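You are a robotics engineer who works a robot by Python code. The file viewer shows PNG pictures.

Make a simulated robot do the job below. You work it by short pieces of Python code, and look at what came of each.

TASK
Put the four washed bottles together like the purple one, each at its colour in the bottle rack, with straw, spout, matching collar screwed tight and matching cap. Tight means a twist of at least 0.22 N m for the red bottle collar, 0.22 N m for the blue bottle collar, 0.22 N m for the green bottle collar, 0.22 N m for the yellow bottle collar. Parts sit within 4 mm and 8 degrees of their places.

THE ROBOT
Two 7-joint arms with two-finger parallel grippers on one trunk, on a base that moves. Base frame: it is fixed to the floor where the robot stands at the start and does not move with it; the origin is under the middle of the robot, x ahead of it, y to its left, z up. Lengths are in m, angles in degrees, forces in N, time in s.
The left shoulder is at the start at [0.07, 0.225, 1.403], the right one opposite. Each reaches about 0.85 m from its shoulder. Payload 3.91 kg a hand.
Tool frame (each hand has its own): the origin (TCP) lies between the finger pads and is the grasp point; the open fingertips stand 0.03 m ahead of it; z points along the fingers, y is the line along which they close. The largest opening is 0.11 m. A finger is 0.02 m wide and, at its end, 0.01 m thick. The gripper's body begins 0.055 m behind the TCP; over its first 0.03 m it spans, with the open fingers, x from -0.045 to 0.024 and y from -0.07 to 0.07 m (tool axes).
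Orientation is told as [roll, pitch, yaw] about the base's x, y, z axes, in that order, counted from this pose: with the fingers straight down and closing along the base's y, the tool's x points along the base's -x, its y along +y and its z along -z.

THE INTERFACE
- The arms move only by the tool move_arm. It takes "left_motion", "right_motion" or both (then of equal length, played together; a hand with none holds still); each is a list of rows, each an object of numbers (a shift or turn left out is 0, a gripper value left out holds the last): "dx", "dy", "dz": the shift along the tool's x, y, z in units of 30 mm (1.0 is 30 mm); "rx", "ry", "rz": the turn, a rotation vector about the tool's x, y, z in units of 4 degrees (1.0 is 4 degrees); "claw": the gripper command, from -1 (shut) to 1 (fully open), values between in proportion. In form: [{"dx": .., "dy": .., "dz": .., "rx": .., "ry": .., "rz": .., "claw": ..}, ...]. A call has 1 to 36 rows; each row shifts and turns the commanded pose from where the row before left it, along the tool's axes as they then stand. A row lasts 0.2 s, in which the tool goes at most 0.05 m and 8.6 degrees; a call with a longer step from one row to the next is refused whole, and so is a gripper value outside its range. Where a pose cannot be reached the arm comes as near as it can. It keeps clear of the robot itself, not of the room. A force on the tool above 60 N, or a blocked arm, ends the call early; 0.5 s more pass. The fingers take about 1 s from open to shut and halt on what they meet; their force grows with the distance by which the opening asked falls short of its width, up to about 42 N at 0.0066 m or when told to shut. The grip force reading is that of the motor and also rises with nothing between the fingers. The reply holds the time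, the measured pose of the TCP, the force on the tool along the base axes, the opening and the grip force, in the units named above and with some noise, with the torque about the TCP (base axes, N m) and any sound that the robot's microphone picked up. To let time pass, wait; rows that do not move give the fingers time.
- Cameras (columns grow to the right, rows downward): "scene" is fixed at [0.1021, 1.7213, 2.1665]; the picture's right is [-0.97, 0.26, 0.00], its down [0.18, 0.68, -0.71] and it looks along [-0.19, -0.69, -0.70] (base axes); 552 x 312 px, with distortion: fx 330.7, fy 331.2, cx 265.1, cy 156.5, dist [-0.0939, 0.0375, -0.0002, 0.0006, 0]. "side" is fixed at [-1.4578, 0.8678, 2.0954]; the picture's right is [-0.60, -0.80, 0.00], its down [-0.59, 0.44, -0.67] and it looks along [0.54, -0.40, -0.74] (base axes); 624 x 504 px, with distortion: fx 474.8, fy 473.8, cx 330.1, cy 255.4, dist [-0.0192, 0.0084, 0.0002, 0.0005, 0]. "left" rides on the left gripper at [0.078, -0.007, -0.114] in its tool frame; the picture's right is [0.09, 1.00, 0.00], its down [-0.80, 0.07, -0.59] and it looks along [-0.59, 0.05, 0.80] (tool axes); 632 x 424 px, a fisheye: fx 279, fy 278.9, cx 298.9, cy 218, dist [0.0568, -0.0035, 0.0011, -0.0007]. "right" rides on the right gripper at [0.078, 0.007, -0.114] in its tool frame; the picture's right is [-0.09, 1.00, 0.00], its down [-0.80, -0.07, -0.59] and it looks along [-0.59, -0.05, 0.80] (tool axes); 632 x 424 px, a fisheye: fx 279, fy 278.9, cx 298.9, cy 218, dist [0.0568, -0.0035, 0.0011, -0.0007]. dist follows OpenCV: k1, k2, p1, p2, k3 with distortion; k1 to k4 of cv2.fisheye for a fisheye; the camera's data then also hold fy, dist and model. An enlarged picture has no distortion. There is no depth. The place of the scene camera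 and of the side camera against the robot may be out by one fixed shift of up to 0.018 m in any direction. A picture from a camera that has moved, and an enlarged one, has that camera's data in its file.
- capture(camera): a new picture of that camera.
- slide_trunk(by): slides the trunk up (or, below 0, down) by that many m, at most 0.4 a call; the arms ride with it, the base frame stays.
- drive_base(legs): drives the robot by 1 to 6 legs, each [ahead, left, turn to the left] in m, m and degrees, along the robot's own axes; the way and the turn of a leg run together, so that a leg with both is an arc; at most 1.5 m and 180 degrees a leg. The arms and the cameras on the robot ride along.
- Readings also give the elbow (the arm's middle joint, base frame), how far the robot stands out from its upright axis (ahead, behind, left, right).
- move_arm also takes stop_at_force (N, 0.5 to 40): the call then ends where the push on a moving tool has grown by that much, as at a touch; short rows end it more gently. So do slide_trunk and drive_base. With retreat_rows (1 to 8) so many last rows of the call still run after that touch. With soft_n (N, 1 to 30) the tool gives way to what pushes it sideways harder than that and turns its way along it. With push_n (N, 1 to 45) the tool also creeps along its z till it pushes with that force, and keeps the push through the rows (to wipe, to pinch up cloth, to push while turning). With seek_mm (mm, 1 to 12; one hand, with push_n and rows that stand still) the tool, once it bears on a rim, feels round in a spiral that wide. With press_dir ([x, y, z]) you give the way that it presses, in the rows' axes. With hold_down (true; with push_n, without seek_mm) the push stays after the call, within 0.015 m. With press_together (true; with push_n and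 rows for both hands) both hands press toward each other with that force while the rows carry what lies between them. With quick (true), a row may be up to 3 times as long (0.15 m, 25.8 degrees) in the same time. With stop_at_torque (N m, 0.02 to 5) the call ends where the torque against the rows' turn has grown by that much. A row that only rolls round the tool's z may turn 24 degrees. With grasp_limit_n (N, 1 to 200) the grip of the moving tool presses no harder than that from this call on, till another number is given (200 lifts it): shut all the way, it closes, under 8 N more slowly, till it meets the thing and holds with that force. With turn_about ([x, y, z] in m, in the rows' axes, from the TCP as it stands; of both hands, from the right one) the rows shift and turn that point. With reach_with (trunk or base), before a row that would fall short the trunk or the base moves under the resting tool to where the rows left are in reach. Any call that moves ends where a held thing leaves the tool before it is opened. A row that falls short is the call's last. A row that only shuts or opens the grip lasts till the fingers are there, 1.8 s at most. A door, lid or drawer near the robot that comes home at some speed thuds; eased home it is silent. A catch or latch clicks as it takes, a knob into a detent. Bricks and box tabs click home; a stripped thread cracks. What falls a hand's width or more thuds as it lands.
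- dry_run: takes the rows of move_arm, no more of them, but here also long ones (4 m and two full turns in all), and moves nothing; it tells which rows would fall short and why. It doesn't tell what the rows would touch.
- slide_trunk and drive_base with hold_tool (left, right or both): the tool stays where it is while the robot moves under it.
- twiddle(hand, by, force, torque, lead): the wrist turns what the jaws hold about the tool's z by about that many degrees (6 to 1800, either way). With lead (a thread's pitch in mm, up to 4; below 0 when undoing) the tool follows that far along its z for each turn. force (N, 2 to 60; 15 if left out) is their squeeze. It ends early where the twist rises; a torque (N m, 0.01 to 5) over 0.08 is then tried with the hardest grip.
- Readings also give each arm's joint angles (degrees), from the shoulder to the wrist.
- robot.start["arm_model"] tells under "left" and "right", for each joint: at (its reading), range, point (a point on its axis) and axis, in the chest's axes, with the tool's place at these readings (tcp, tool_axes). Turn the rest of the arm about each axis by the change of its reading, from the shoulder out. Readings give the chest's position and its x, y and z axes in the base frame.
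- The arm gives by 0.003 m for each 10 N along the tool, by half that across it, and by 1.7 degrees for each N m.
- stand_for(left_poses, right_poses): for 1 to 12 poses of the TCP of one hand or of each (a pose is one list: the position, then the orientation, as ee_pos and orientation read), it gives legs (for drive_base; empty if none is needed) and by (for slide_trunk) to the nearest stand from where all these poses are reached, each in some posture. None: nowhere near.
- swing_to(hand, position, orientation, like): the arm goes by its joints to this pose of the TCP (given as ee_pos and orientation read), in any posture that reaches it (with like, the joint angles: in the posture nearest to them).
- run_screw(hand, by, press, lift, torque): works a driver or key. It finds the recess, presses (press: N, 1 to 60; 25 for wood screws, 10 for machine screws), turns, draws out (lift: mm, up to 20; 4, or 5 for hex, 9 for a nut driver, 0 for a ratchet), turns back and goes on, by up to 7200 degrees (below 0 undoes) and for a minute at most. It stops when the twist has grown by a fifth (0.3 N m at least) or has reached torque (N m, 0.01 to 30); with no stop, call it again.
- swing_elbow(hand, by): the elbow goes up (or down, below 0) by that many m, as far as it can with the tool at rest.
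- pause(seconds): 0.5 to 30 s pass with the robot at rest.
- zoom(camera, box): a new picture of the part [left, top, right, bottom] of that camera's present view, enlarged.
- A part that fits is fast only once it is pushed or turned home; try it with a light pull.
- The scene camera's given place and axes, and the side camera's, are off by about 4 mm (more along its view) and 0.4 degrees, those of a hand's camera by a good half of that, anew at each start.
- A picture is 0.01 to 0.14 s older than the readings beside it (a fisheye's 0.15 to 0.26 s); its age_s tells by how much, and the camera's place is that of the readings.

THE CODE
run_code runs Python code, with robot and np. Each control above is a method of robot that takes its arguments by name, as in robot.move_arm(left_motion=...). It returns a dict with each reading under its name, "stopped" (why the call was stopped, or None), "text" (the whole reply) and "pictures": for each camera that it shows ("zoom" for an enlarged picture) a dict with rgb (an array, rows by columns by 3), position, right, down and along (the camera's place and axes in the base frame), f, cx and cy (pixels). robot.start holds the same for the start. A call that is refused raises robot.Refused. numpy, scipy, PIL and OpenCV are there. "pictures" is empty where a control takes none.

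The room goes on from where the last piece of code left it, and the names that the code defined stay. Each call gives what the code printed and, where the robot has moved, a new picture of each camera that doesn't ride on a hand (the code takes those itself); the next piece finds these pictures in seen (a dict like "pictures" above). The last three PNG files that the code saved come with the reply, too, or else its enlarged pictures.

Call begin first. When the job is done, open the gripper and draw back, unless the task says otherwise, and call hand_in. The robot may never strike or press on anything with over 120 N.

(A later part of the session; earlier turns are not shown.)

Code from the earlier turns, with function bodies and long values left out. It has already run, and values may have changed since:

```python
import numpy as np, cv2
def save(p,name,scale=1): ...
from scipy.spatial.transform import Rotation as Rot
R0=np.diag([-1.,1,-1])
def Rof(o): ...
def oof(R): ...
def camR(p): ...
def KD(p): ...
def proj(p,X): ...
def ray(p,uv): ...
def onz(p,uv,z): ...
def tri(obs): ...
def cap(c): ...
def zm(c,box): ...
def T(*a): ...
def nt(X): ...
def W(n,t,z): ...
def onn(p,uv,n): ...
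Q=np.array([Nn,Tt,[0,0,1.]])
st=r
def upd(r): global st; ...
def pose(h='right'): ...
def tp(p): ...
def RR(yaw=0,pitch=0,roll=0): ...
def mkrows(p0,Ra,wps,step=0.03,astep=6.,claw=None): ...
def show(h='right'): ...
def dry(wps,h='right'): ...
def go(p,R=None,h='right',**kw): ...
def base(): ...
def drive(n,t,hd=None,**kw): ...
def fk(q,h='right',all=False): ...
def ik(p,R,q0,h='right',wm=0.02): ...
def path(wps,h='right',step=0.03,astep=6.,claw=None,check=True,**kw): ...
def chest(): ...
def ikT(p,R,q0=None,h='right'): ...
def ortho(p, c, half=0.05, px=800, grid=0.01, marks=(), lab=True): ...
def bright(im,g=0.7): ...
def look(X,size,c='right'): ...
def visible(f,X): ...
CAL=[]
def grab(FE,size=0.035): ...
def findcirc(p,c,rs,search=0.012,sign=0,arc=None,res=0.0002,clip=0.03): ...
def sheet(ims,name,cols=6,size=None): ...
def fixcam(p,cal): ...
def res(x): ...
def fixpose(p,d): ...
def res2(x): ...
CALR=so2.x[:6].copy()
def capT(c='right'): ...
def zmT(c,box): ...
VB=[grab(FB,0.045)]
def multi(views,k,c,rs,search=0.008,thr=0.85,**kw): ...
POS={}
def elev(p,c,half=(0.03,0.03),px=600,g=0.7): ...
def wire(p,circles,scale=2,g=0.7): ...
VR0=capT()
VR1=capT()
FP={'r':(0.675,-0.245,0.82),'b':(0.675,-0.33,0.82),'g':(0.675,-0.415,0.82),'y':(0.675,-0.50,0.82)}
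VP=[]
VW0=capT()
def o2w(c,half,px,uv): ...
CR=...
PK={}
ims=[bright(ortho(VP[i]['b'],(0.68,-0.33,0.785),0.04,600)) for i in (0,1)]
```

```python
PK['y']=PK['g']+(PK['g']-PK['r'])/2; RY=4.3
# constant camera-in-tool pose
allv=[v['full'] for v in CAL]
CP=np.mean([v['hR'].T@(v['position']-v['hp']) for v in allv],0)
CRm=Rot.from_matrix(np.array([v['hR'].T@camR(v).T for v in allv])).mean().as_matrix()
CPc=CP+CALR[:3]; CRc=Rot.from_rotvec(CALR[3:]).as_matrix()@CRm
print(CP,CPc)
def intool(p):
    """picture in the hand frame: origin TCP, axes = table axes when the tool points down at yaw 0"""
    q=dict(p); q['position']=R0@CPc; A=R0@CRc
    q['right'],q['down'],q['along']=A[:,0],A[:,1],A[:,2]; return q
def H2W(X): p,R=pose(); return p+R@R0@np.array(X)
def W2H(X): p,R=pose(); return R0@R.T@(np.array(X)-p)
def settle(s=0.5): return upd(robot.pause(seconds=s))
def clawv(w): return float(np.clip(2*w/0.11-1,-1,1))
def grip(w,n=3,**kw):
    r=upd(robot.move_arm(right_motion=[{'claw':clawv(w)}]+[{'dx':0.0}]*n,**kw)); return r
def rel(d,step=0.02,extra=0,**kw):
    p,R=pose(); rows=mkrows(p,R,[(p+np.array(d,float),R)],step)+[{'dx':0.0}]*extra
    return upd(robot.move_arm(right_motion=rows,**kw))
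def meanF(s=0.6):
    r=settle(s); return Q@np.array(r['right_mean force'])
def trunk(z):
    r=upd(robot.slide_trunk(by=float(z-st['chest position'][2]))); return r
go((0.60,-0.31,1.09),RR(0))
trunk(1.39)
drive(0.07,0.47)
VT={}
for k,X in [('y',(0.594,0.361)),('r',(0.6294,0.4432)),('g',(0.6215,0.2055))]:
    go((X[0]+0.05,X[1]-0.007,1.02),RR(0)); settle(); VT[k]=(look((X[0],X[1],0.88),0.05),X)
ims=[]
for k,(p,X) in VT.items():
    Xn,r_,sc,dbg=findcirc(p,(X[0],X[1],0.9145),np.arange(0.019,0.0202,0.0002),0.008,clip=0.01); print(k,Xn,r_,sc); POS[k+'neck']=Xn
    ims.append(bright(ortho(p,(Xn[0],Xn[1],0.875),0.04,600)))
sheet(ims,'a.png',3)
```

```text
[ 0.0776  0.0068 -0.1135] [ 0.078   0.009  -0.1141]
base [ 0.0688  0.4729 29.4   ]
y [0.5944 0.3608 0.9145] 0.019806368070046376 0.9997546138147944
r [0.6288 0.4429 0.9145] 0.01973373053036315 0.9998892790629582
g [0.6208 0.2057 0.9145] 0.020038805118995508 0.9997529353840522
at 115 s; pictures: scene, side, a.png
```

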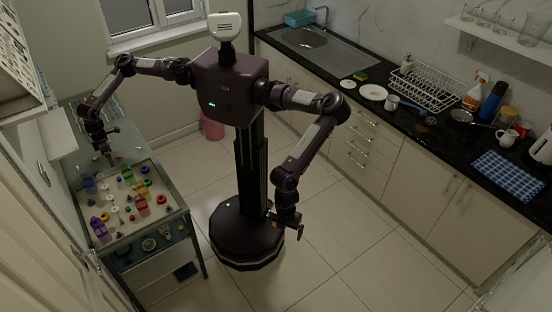

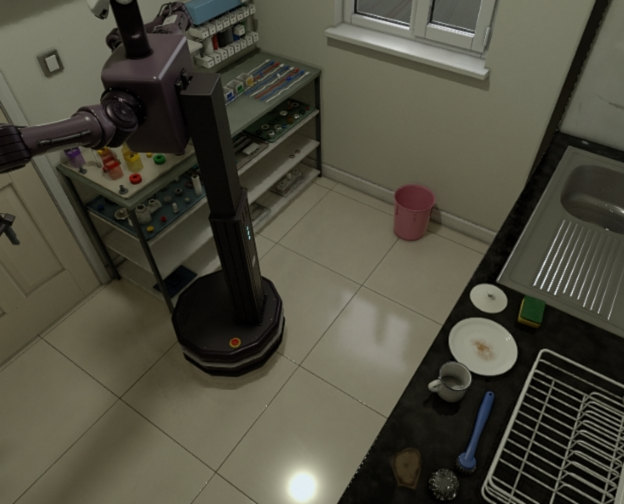

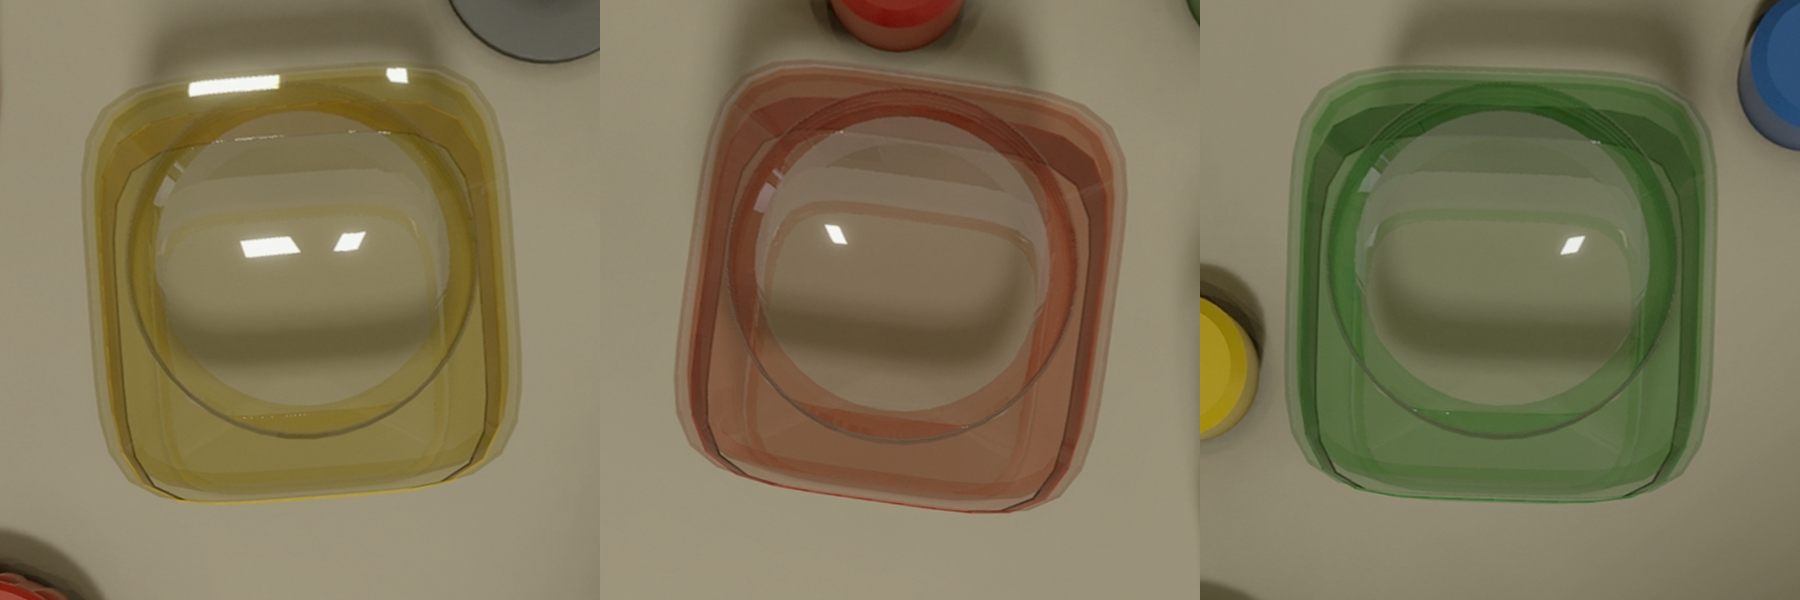

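```python
BY={'y':3.6,'r':-6.7,'g':-1.1}
def seeH(Xw,rs,size=0.035,search=0.006,hand=False,**kw):
    """find a circle near world point Xw; answer in the hand frame"""
    Xh=np.array(Xw,float) if hand else W2H(Xw)
    p=intool(look(H2W(Xh),size)); X,r_,sc,dbg=findcirc(p,Xh,rs,search,**kw)
    return X,r_,sc,dbg,p
def H2Wd(d): p,R=pose(); return R@R0@np.array(d)
X=POS['yneck']
path([((0.61,0.28,1.0),RR(45)),((X[0],X[1],0.97),RR(93.6))],claw=clawv(0.072)); settle(); show()
Xh,r_,sc,dbg,p=seeH(X,np.arange(0.019,0.0202,0.0002),clip=0.01); print(Xh,r_,sc,H2W(Xh))
save(capT(),'a.png',1.5); sheet([dbg],'b.png')
```

```text
right p [0.594  0.3607 0.9686] rpy [-0.3  0.  93.6] F [-0.1537  0.1624  0.4   ] w 0.0721 gf 0.1 q [76.8, 70.4, -105.1, 102.8, -63.5, -10.6, 56.6]
[ 0.0002  0.001  -0.0541] 0.019720648666193386 0.9980871702353318 [0.5933 0.3608 0.9145]
at 120 s; pictures: scene, side, a.png, b.png
```

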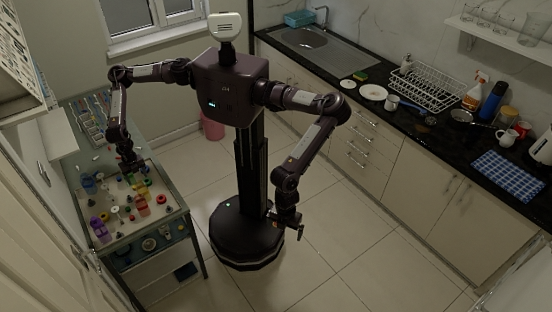

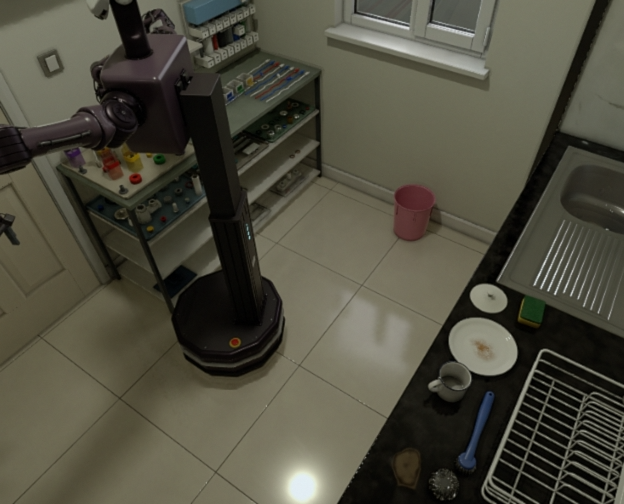

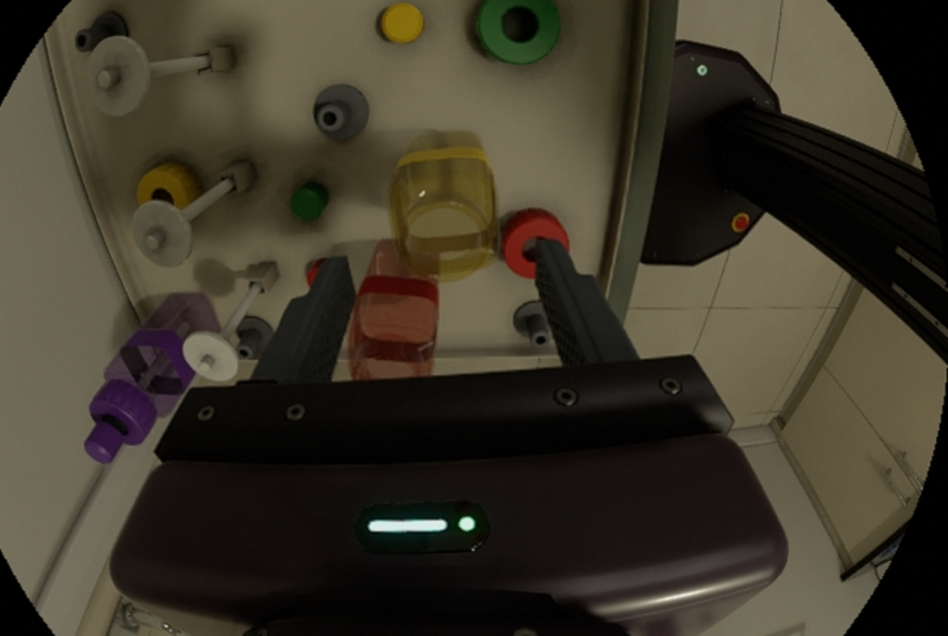

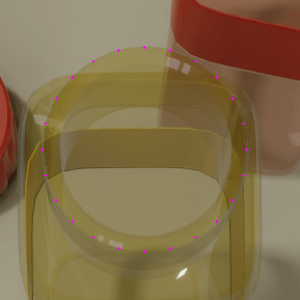

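```python
rel(H2Wd([Xh[0],Xh[1],0])+[0,0,-0.02]); r=rel([0,0,0.892-pose()[0][2]],stop_at_force=5); settle(); show()
Xh,r_,sc,dbg,p=seeH(X,np.arange(0.019,0.0202,0.0002),clip=0.01,arc=(70,290)); print(Xh,r_,sc,H2W(Xh))
r=grip(0,3,grasp_limit_n=15); show(); print(meanF())
Xh2,r_,sc,dbg2,p=seeH(X,np.arange(0.019,0.0202,0.0002),clip=0.01,arc=(70,290)); print(Xh2,r_,sc)
zg=pose()[0][2]
rel([0,0,0.03]); print(meanF()); show()
Xh3,r_,sc,dbg3,p=seeH(Xh2,np.arange(0.019,0.0202,0.0002),hand=True,clip=0.01,arc=(70,290)); print(Xh3,r_,sc)
save(capT(),'a.png',1.5); sheet([dbg,dbg2,dbg3],'b.png')
```

```text
right p [0.5939 0.3611 0.8938] rpy [-0.4  0.  93.6] F [ 0.3247  0.3075 -0.4   ] w 0.0721 gf 0.0 q [67.6, 63.6, -107.2, 92.7, -52.5, -11.8, 52.8]
[ 0.0005 -0.0006  0.0207] 0.020073689813602403 0.9992593856808628 [0.5943 0.3617 0.9145]
right p [0.5953 0.3621 0.8915] rpy [ 0.  -0.2 93.7] F [-0.692   0.1454  1.5   ] w 0.0538 gf 12.6 q [67.5, 63.4, -107.1, 92.3, -52.6, -11.2, 52.6]
[0.0752 0.2067 1.73  ]
[-0.0018  0.0005  0.023 ] 0.019594901109141857 0.9972480719089378
[-0.0377 -0.2204 -0.58  ]
right p [0.5938 0.3607 0.9225] rpy [-0.1 -0.2 93.5] F [-0.2992 -0.5296  0.    ] w 0.0538 gf 12.2 q [70.2, 66.5, -105.2, 96.8, -57.1, -11.5, 53.9]
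[-0.002   0.0006  0.023 ] 0.019442100815264037 0.9978492551941194
at 129 s; pictures: scene, side, a.png, b.png
```

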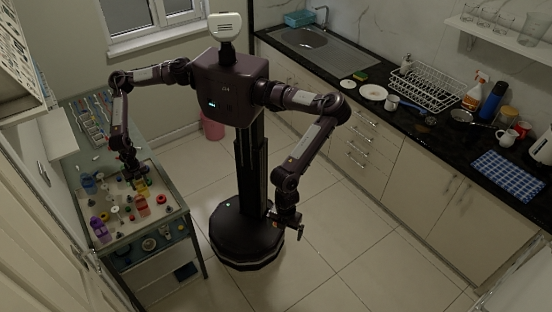

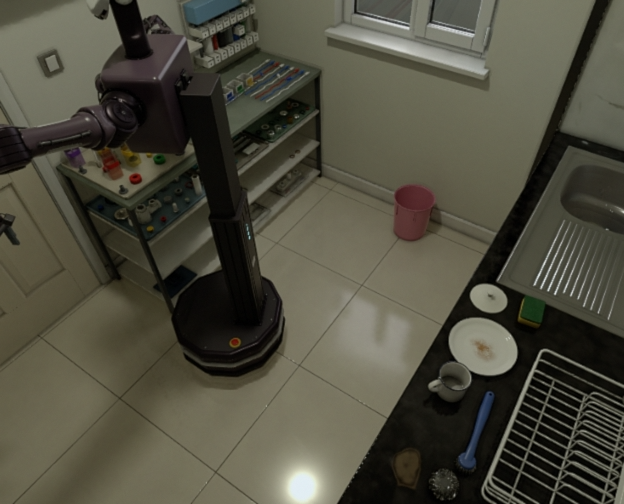

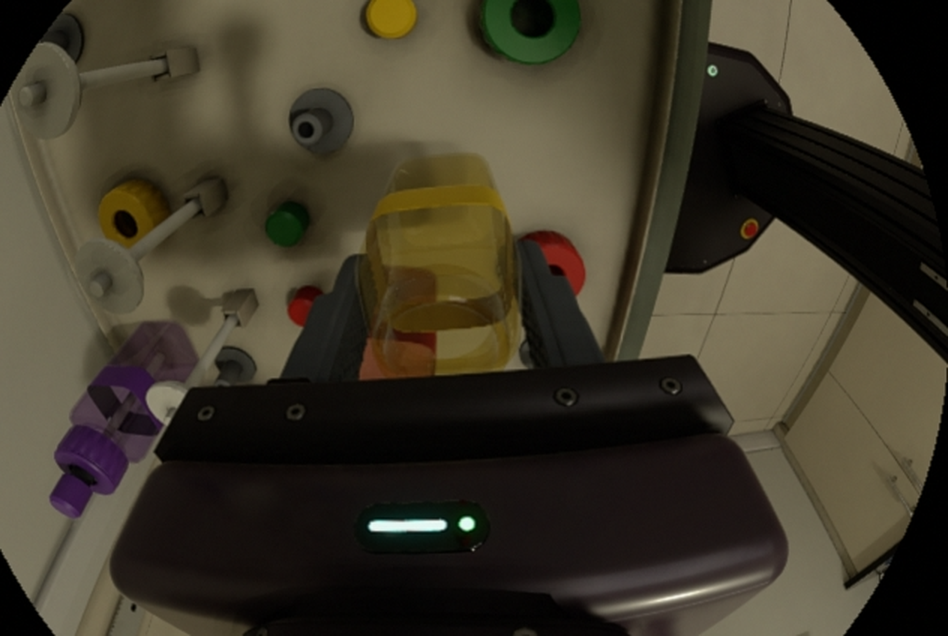

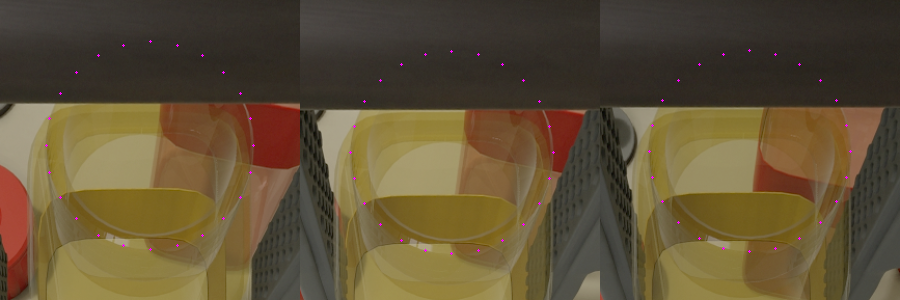

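```python
go((0.594,0.361,1.06),RR(94.3))
drive(0.09,-0.20); show()
path([((0.65,-0.48,1.03),RR(94.3)),((PK['y'][0],PK['y'][1],0.97),RR(94.3))]); settle(); show()
def grid(im,c,half,step=0.01,col=(0,255,255)):
    im=im.copy(); px=im.shape[1]; s=2*half/px
    for k in np.arange(-10,11):
        for (ax) in (0,1):
            v=(np.round(c[ax]/step)+k)*step; y=int((c[ax]+half-v)/s)
            if 0<=y<px:
                if ax==0: cv2.line(im,(0,y),(10,y),col,1); cv2.putText(im,f'{v*1000:.0f}',(12,y+4),0,0.4,col,1)
                else: cv2.line(im,(y,0),(y,10),col,1); cv2.putText(im,f'{v*1000:.0f}',(y-10,24),0,0.4,col,1)
    return im
def sq(im,c,half,w,cen=None,yaw=0,col=(255,0,255)):
    px=im.shape[1]; s=2*half/px; cen=c if cen is None else cen
    a=np.radians(yaw); M=np.array([[np.cos(a),-np.sin(a)],[np.sin(a),np.cos(a)]])
    P=np.array([[1,1],[1,-1],[-1,-1],[-1,1],[1,1]])*w/2@M.T+np.array(cen[:2])
    for i in range(4):
        for f_ in np.linspace(0,1,25):
            q=P[i]*(1-f_)+P[i+1]*f_; cv2.circle(im,(int((c[1]+half-q[1])/s),int((c[0]+half-q[0])/s)),1,col,-1)
    return im
def pocketview(k,zb):
    Xh=W2H(PK[k]); p=intool(look(H2W((-0.01,0,(Xh[2]+zb)/2)),0.06))
    c1=(0,0,Xh[2]); c2=(0,0,zb)
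    a=sq(grid(bright(ortho(p,c1,0.045,720)),c1,0.045),c1,0.045,0.0625)
    b=sq(grid(bright(ortho(p,c2,0.045,720)),c2,0.045),c2,0.045,0.054)
    sheet([a,b],'a.png',2); print('pocket in hand',Xh); return p
p=pocketview('y',-0.1095); save(capT(),'b.png',1.5)
```

```text
base [ 0.087  -0.1948 29.8   ]
right p [ 0.614  -0.3072  1.0599] rpy [ 0.   0.  94.1] F [ 0.4014 -0.3589 -0.7   ] w 0.0538 gf 12.6 q [86.9, 75.5, -99.1, 111.2, -79.0, -5.3, 60.8]
right p [ 0.6976 -0.5075  0.9689] rpy [ 0.   0.1 94.2] F [ 0.0342  0.094  -0.1   ] w 0.0538 gf 12.4 q [74.0, 83.0, -102.8, 78.1, -61.3, 3.6, 21.8]
pocket in hand [ 0.0016  0.0011 -0.1476]
at 137 s; pictures: scene, side, a.png, b.png
```

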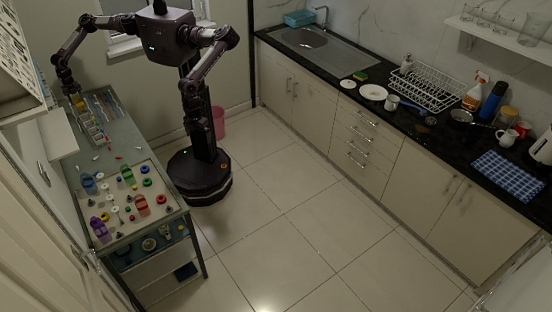

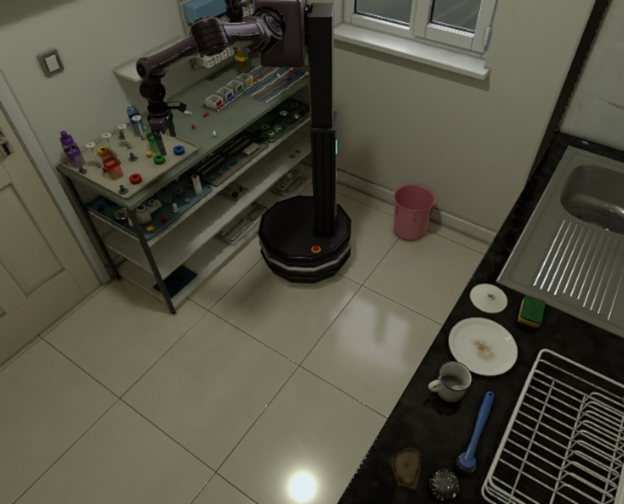

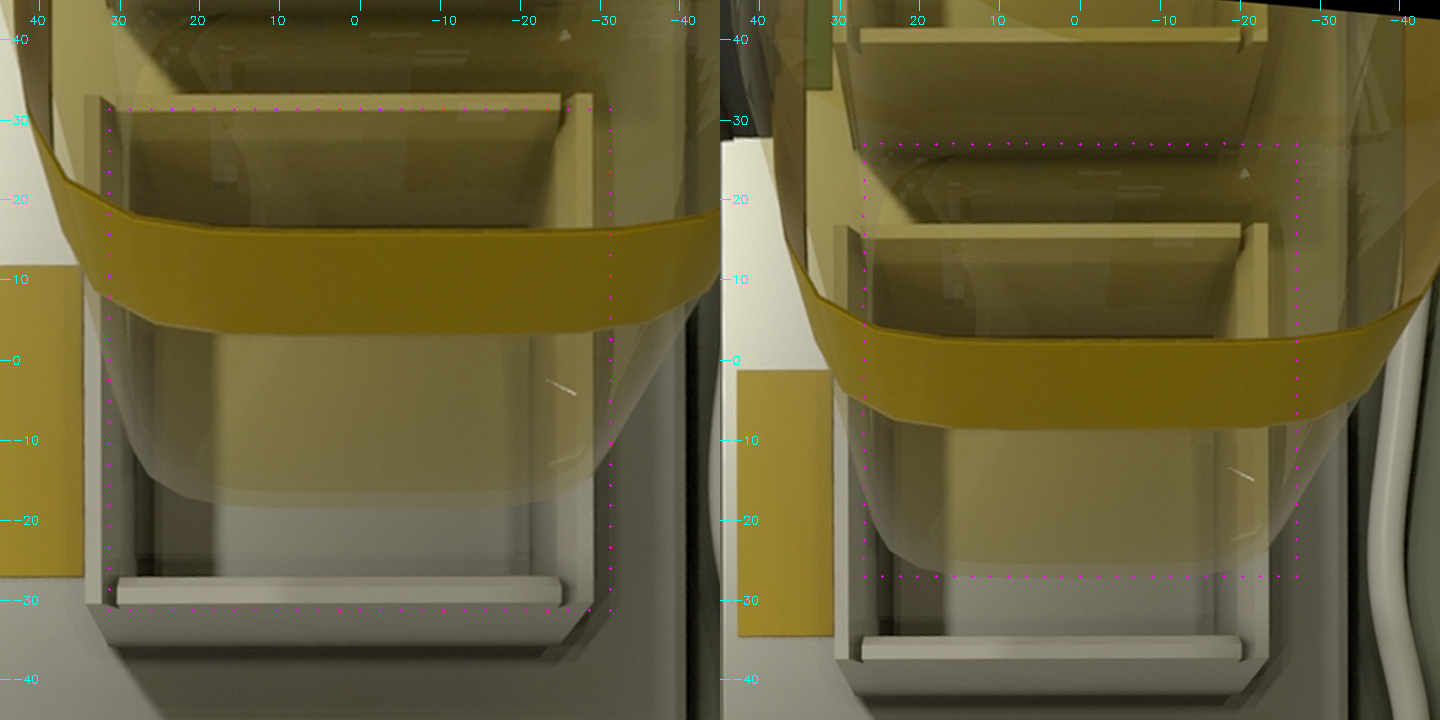

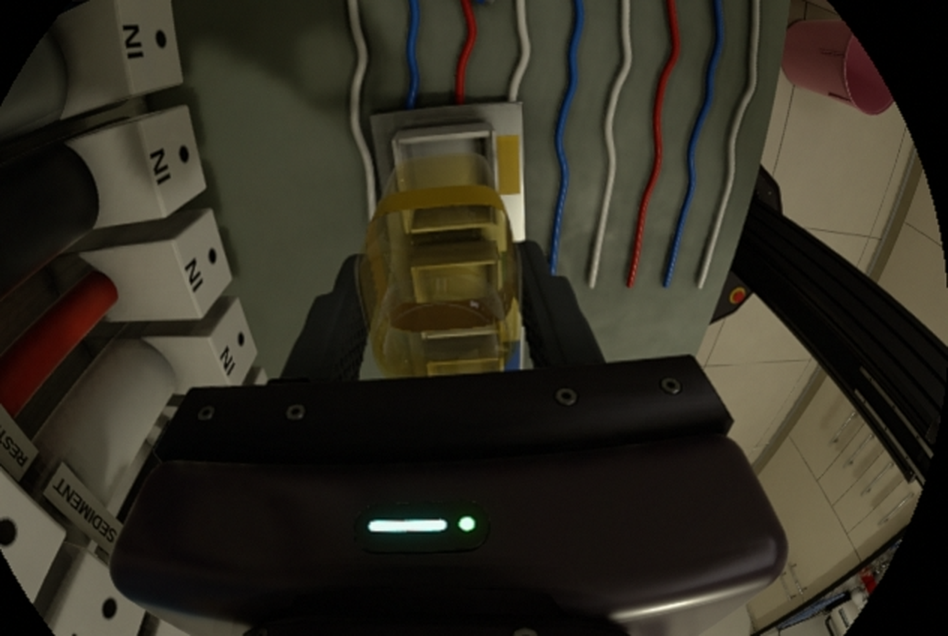

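```python
rel(H2Wd([0.0017,0.0022,0])+[0,0,-0.031]); settle(); show()
p=pocketview('y',-0.1095)
```

```text
right p [ 0.6949 -0.5063  0.9384] rpy [ 0.   0.1 94.2] F [-0.1793  0.3845 -0.6   ] w 0.0538 gf 11.8 q [70.2, 79.7, -105.3, 75.0, -55.2, 4.9, 23.0]
pocket in hand [ 0.0002 -0.0014 -0.1171]
at 139 s; pictures: scene, side, a.png
```

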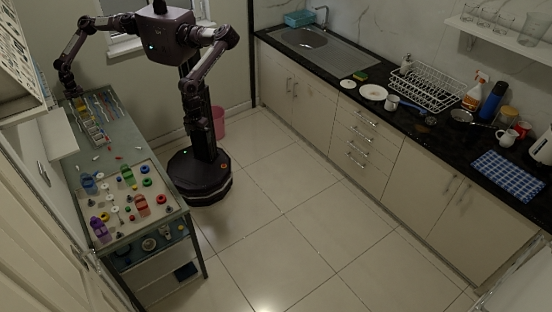

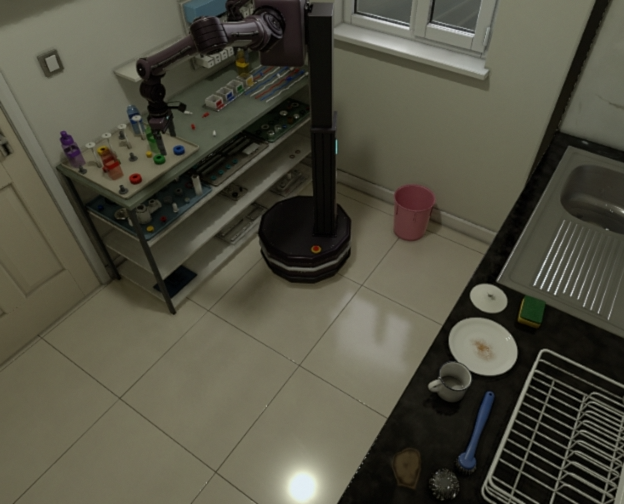

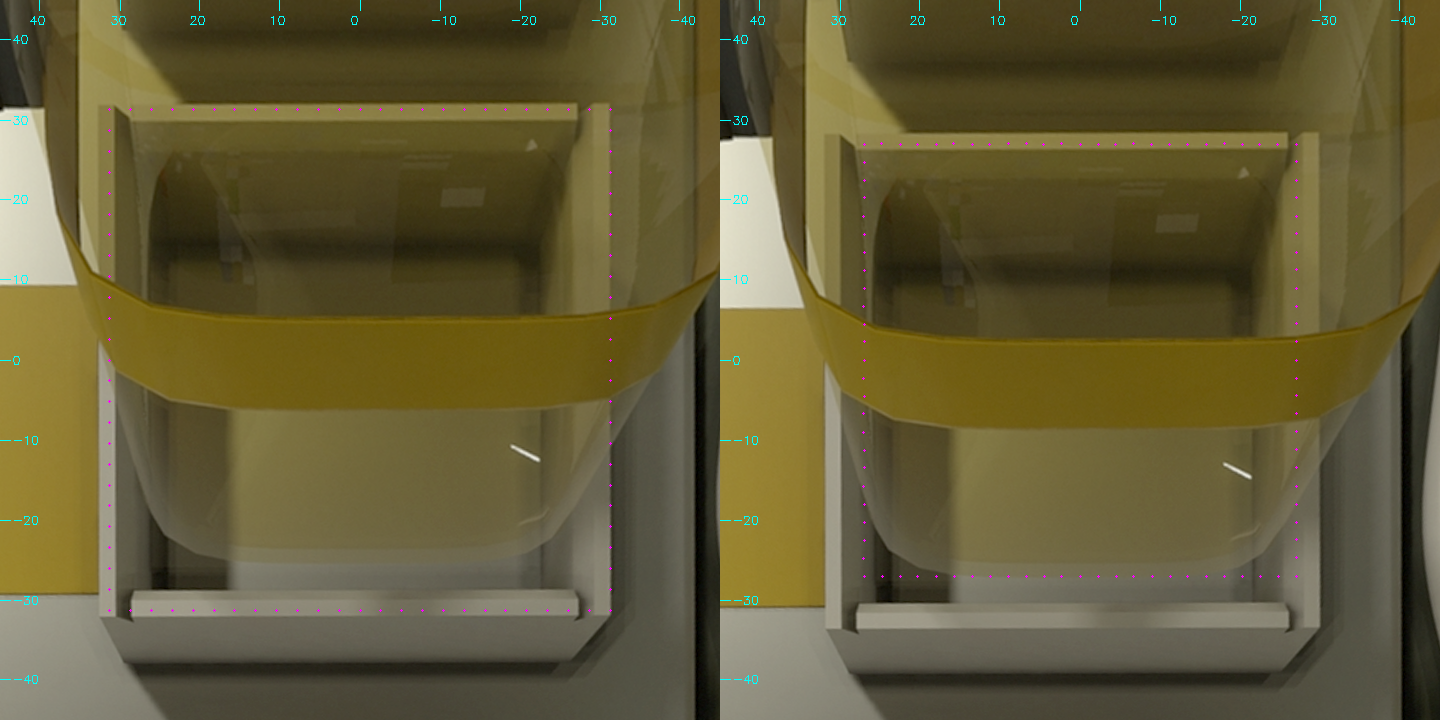

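```python
r=rel([0,0,-0.034],step=0.005,stop_at_force=5); show(); print(meanF())
if not r['stopped']:
    r=rel([0,0,-0.014],step=0.001,stop_at_force=3); show(); print(meanF()); show()
print(r['text'][:300])
save(capT(),'b.png',1.5)
```

```text
right p [ 0.6949 -0.5059  0.9044] rpy [ 0.   0.1 94.2] F [ 0.0256 -0.2221 -0.8   ] w 0.0538 gf 12.9 q [65.5, 75.6, -106.3, 70.5, -49.8, 6.6, 23.7]
[-0.13   -0.4741 -0.88  ]
STOPPED: stopped in row 10 (right hand): the force on the tool changed by as much as was asked; the commanded pose now lies on the row's line, as far along as the tool got
right p [ 0.6933 -0.5046  0.8985] rpy [ 0.   0.1 94.2] F [-0.6322  0.0173 -0.5   ] w 0.0538 gf 12.4 q [64.6, 74.9, -106.3, 69.7, -49.0, 6.8, 23.9]
[0.235  0.0315 0.15  ]
right p [ 0.6933 -0.5044  0.8985] rpy [ 0.   0.1 94.2] F [-0.9397  0.342  -0.6   ] w 0.0538 gf 12.5 q [64.6, 74.9, -106.3, 69.7, -49.0, 6.8, 23.9]
time_s: 144.1
left_ee_pos: [0.1069, 0.4572, 1.0865]
left_orientation: [-0.1, 0.1, 49.7]
left_wrist_force: [-0.7, 0.6, -0.3]
left_torque: [0.02, -0.02, 0.01]
left_grip_width: 0.1098
left_gripper_force: 0.0
left_joint angles: [-42.2, 118.5, 17.2, 101.2, -58.1, 15.1, 120.2]
left_elbow: [-0.1007, 0.3016
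at 145 s; pictures: scene, side, b.png
```

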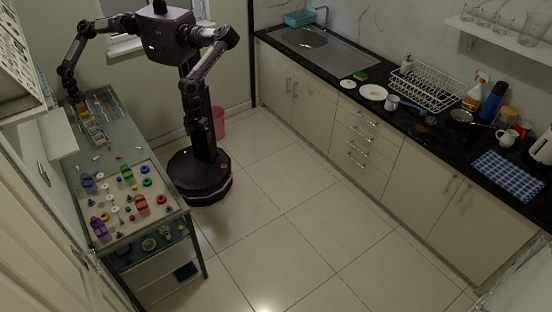

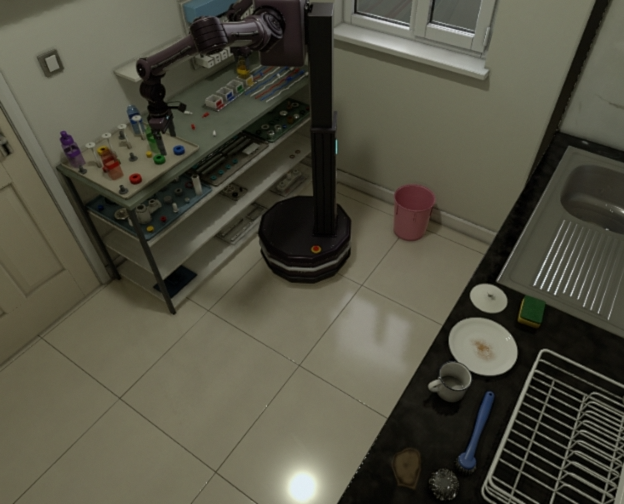

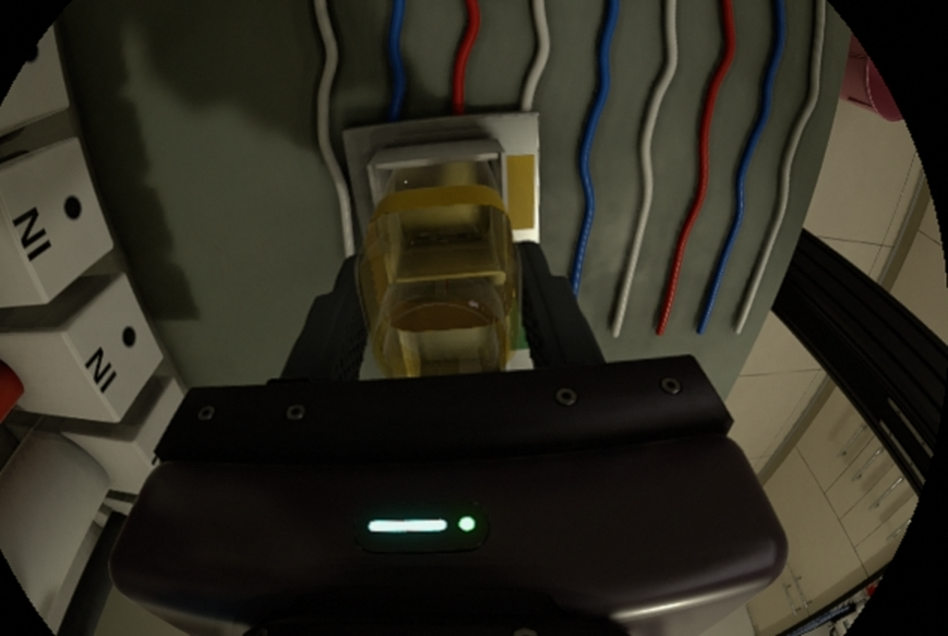

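```python
grip(0.072); rel([0,0,0.07]); settle()
NR=np.arange(0.0192,0.0202,0.0002)
Xh,r_,sc,dbg,p=seeH((PK['y'][0],PK['y'][1],0.920),NR,clip=0.01); print(H2W(Xh),r_,sc)
NK={'y':H2W(Xh)}
def totray(t=0.47,n=0.07,yaw=None):
    p,R=pose(); b=base()
    path([((p[0],p[1],max(p[2],1.02)),None),((b[0]+0.53,b[1]-0.15,1.06),R if yaw is None else RR(yaw))],astep=8)
    drive(n,t)
def torack(yaw=None,z=1.06):
    p,R=pose(); b=base()
    path([((p[0],p[1],z-0.02),None),((min(b[0]+0.53,0.61),b[1]-0.15,z),R if yaw is None else RR(yaw))],astep=8)
    drive(0.09,-0.20)
def pickbottle(k,yaw):
    X=POS[k+'neck']
    path([((X[0],X[1],1.02),RR(yaw)),((X[0],X[1],0.97),RR(yaw))],claw=clawv(0.072),astep=8); settle()
    Xh,r_,sc,dbg,p=seeH(X,NR,clip=0.01); print(Xh,r_,sc,H2W(Xh)); assert sc>0.9 and np.hypot(*Xh[:2])<0.005
    z0=pose()[0][2]
    rel(H2Wd([Xh[0],Xh[1]-0.0004,0])+[0,0,-0.02]); r=rel([0,0,0.8925-z0+0.02],stop_at_force=5); assert not r['stopped']
    grip(0,3,grasp_limit_n=15); show(); print(meanF()); assert 0.051<st['right_grip_width']<0.056
    rel([0,0,0.03]); print(meanF())
totray(0.40)
pickbottle('g',90+BY['g'])
save(capT(),'c.png',1.5)
torack(94.3)
path([((PK['g'][0],PK['g'][1],1.05),RR(94.3)),((PK['g'][0],PK['g'][1],0.945),RR(94.3))]); settle(); show()
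p=pocketview('g',-0.1095)
```

```text
[ 0.6947 -0.5066  0.92  ] 0.019759429537722396 0.9998686483902751
base [ 0.0796  0.3952 29.5   ]
[-0.0008 -0.0003 -0.0549] 0.01967071143162004 0.9938658820170547 [0.6212 0.2039 0.9145]
right p [0.6216 0.2052 0.8943] rpy [ 0.1 -0.1 88.9] F [ 0.7262 -0.0515  0.6   ] w 0.0536 gf 12.8 q [58.3, 72.5, -97.1, 88.7, -51.9, -8.1, 44.6]
[0.0206 0.1734 0.41  ]
[-0.0598  0.1282 -0.62  ]
base [ 0.0899 -0.2032 29.6   ]
right p [ 0.6896 -0.4153  0.9445] rpy [ 0.  -0.1 94.3] F [-0.6664 -0.0767 -0.6   ] w 0.0536 gf 12.1 q [61.3, 73.4, -89.6, 81.7, -61.7, -4.1, 32.6]
pocket in hand [-0.0015  0.0002 -0.123 ]
at 174 s; pictures: scene, side, c.png, a.png
```

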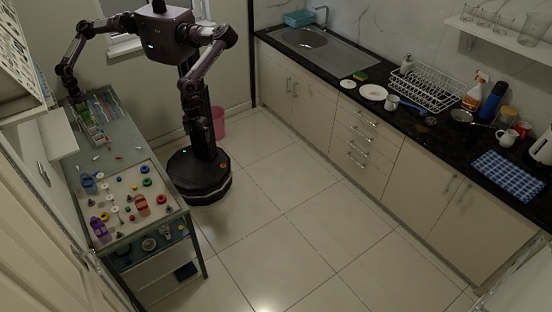

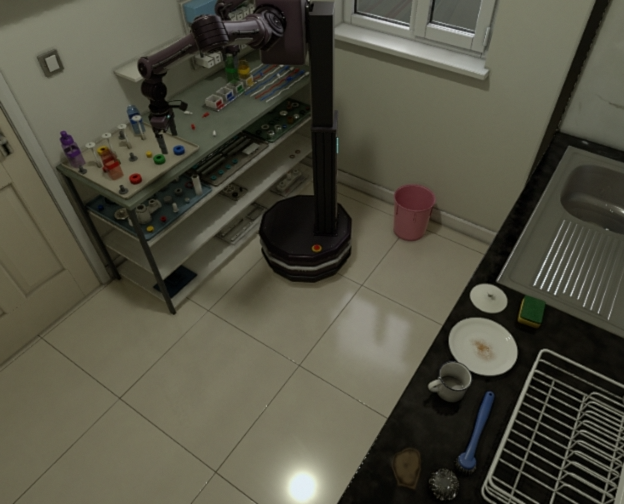

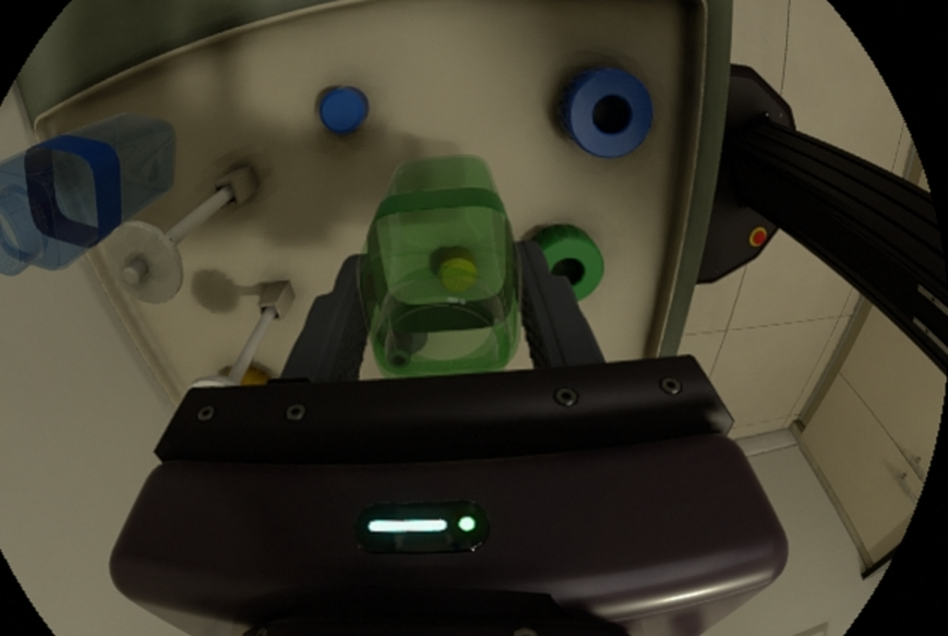

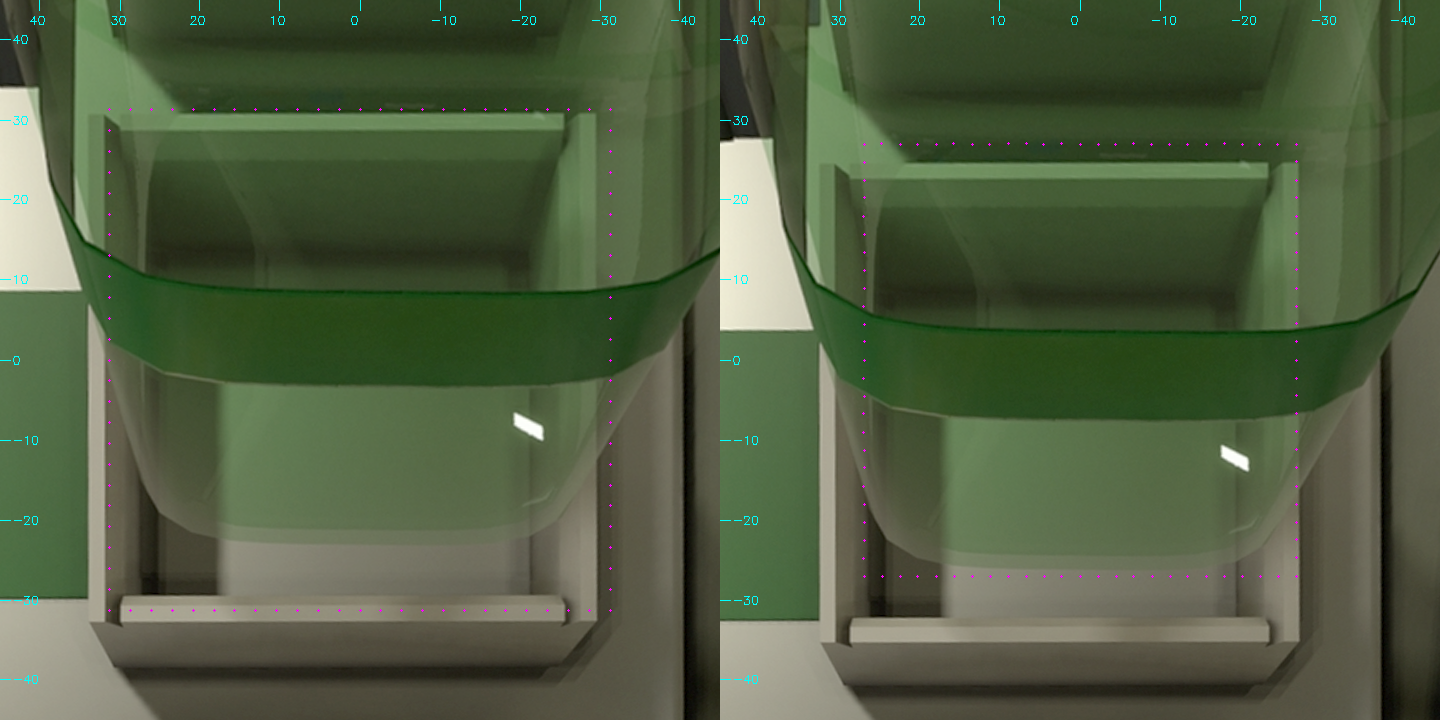

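```python
def seatbottle(k,dx,dy,zexp=0.8975):
    z0=pose()[0][2]
    rel(H2Wd([dx,dy,0])+[0,0,-0.004]); settle()
    r=rel([0,0,zexp+0.006-z0+0.004],step=0.005,stop_at_force=5); show(); print(meanF()); assert not r['stopped']
    r=rel([0,0,-0.014],step=0.001,stop_at_force=3); show(); print(meanF()); assert r['stopped'] and abs(pose()[0][2]-zexp)<0.004
def letgo(k):
    grip(0.072); rel([0,0,0.07]); settle()
    Xh,r_,sc,dbg,p=seeH((PK[k][0],PK[k][1],0.920),NR,clip=0.01); print('neck',H2W(Xh),r_,sc); NK[k]=H2W(Xh)
seatbottle('g',-0.0016,0.0017); letgo('g')
totray(0.55)
pickbottle('r',90+BY['r'])
save(capT(),'c.png',1.5)
torack(94.3)
path([((PK['r'][0],PK['r'][1],1.02),RR(94.3)),((PK['r'][0],PK['r'][1],0.945),RR(94.3))]); settle(); show()
p=pocketview('r',-0.1095)
```

```text
right p [ 0.6874 -0.4176  0.9029] rpy [-0.1 -0.2 94.3] F [ 0.2138  0.8799 -0.9   ] w 0.0536 gf 12.9 q [59.8, 69.7, -94.9, 76.8, -54.9, -2.6, 32.1]
[ 0.1486 -0.235  -0.7   ]
STOPPED: stopped in row 4 (right hand): the force on the tool changed by as much as was asked; the commanded pose now lies on the row's line, as far along as the tool got
right p [ 0.6862 -0.4171  0.9027] rpy [-0.1 -0.1 94.3] F [ 0.1282  0.0598 -0.3   ] w 0.0536 gf 12.7 q [59.6, 69.5, -94.9, 76.6, -54.8, -2.6, 32.1]
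[ 0.2887 -0.0838 -0.38  ]
Traceback (most recent call last):
  File "code32", line 10, in <module>
    seatbottle('g',-0.0016,0.0017); letgo('g')
    ~~~~~~~~~~^^^^^^^^^^^^^^^^^^^^
  File "code32", line 6, in seatbottle
    r=rel([0,0,-0.014],step=0.001,stop_at_force=3); show(); print(meanF()); assert r['stopped'] and abs(pose()[0][2]-zexp)<0.004
                                                                                   ^^^^^^^^^^^^^^^^^^^^^^^^^^^^^^^^^^^^^^^^^^^^^
AssertionError
at 179 s; pictures: scene, side
```

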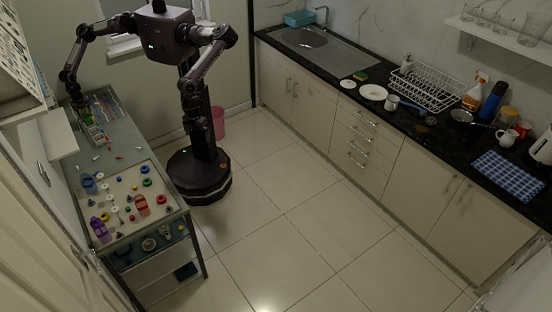

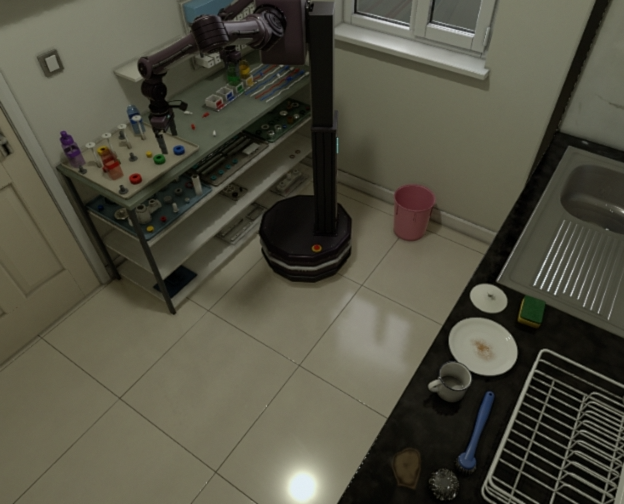

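```python
for i in range(3):
    r=rel([0,0,-0.001],step=0.001); F=meanF(); print(pose()[0],F)
    if F[2]>4: break
save(capT(),'c.png',1.5)
```

```text
[ 0.6865 -0.4173  0.9026] [-0.6372  0.5299  1.66  ]
[ 0.6866 -0.4173  0.9026] [-0.872   0.9665  4.35  ]
at 181 s; pictures: scene, side, c.png
```

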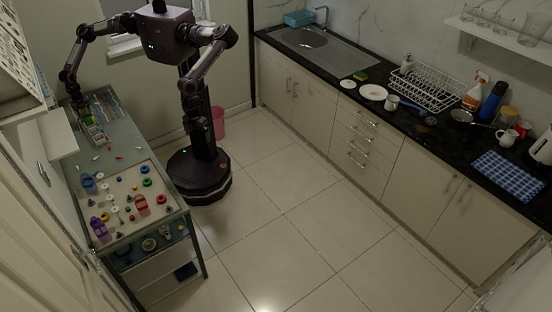

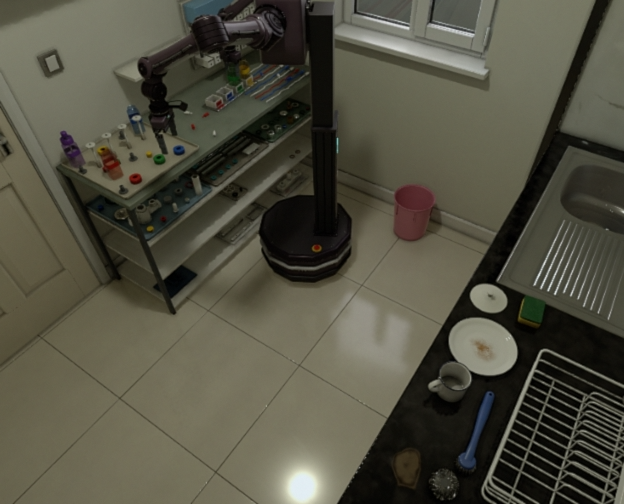

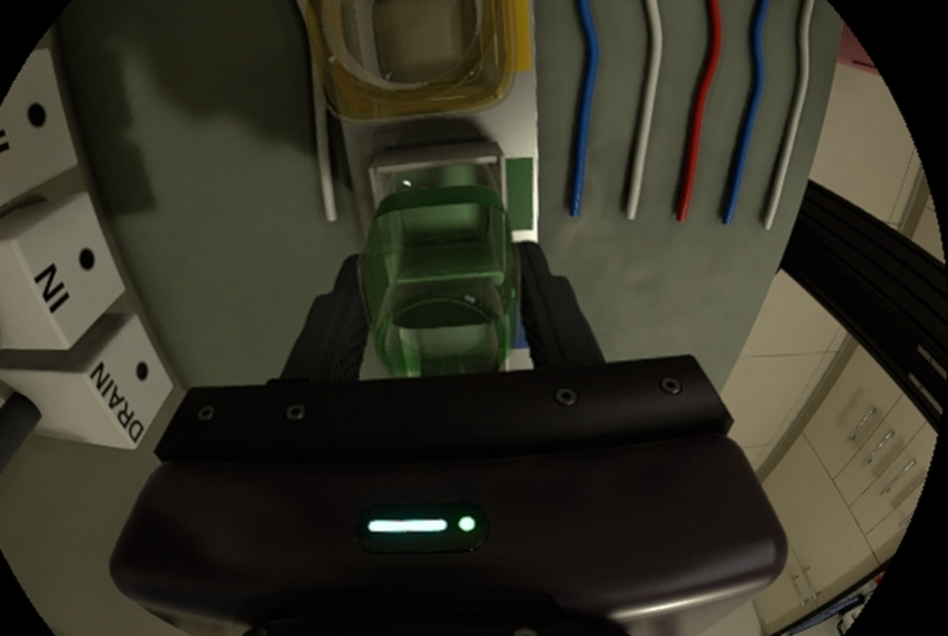

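```python
rel([0,0,0.0015]); letgo('g')
FN={k:(PK[k][0],PK[k][1],0.920) for k in 'yg'}
VN=[]
for p,R in [((0.69,-0.40,0.99),RR(94)),((0.68,-0.46,0.99),RR(10)),((0.72,-0.46,0.99),RR(10)),((0.69,-0.50,0.99),RR(94))]:
    go(p,R,astep=8); VN.append(grab(FN))
for k in 'yg': multi(VN,k,FN[k],NR,clip=0.01,thr=0.97)
```

```text
neck [ 0.6872 -0.4183  0.92  ] 0.019696781558102627 0.9996228518764406
y [ 0.6934 -0.5068  0.9173] [0.0005 0.0005] [0.0197 0.0197]
g [ 0.6869 -0.4174  0.9194] [0.0003 0.0003] [0.0197 0.0198]
at 194 s; pictures: scene, side, 641_zoom.png, 643_zoom.png, 649_zoom.png
```

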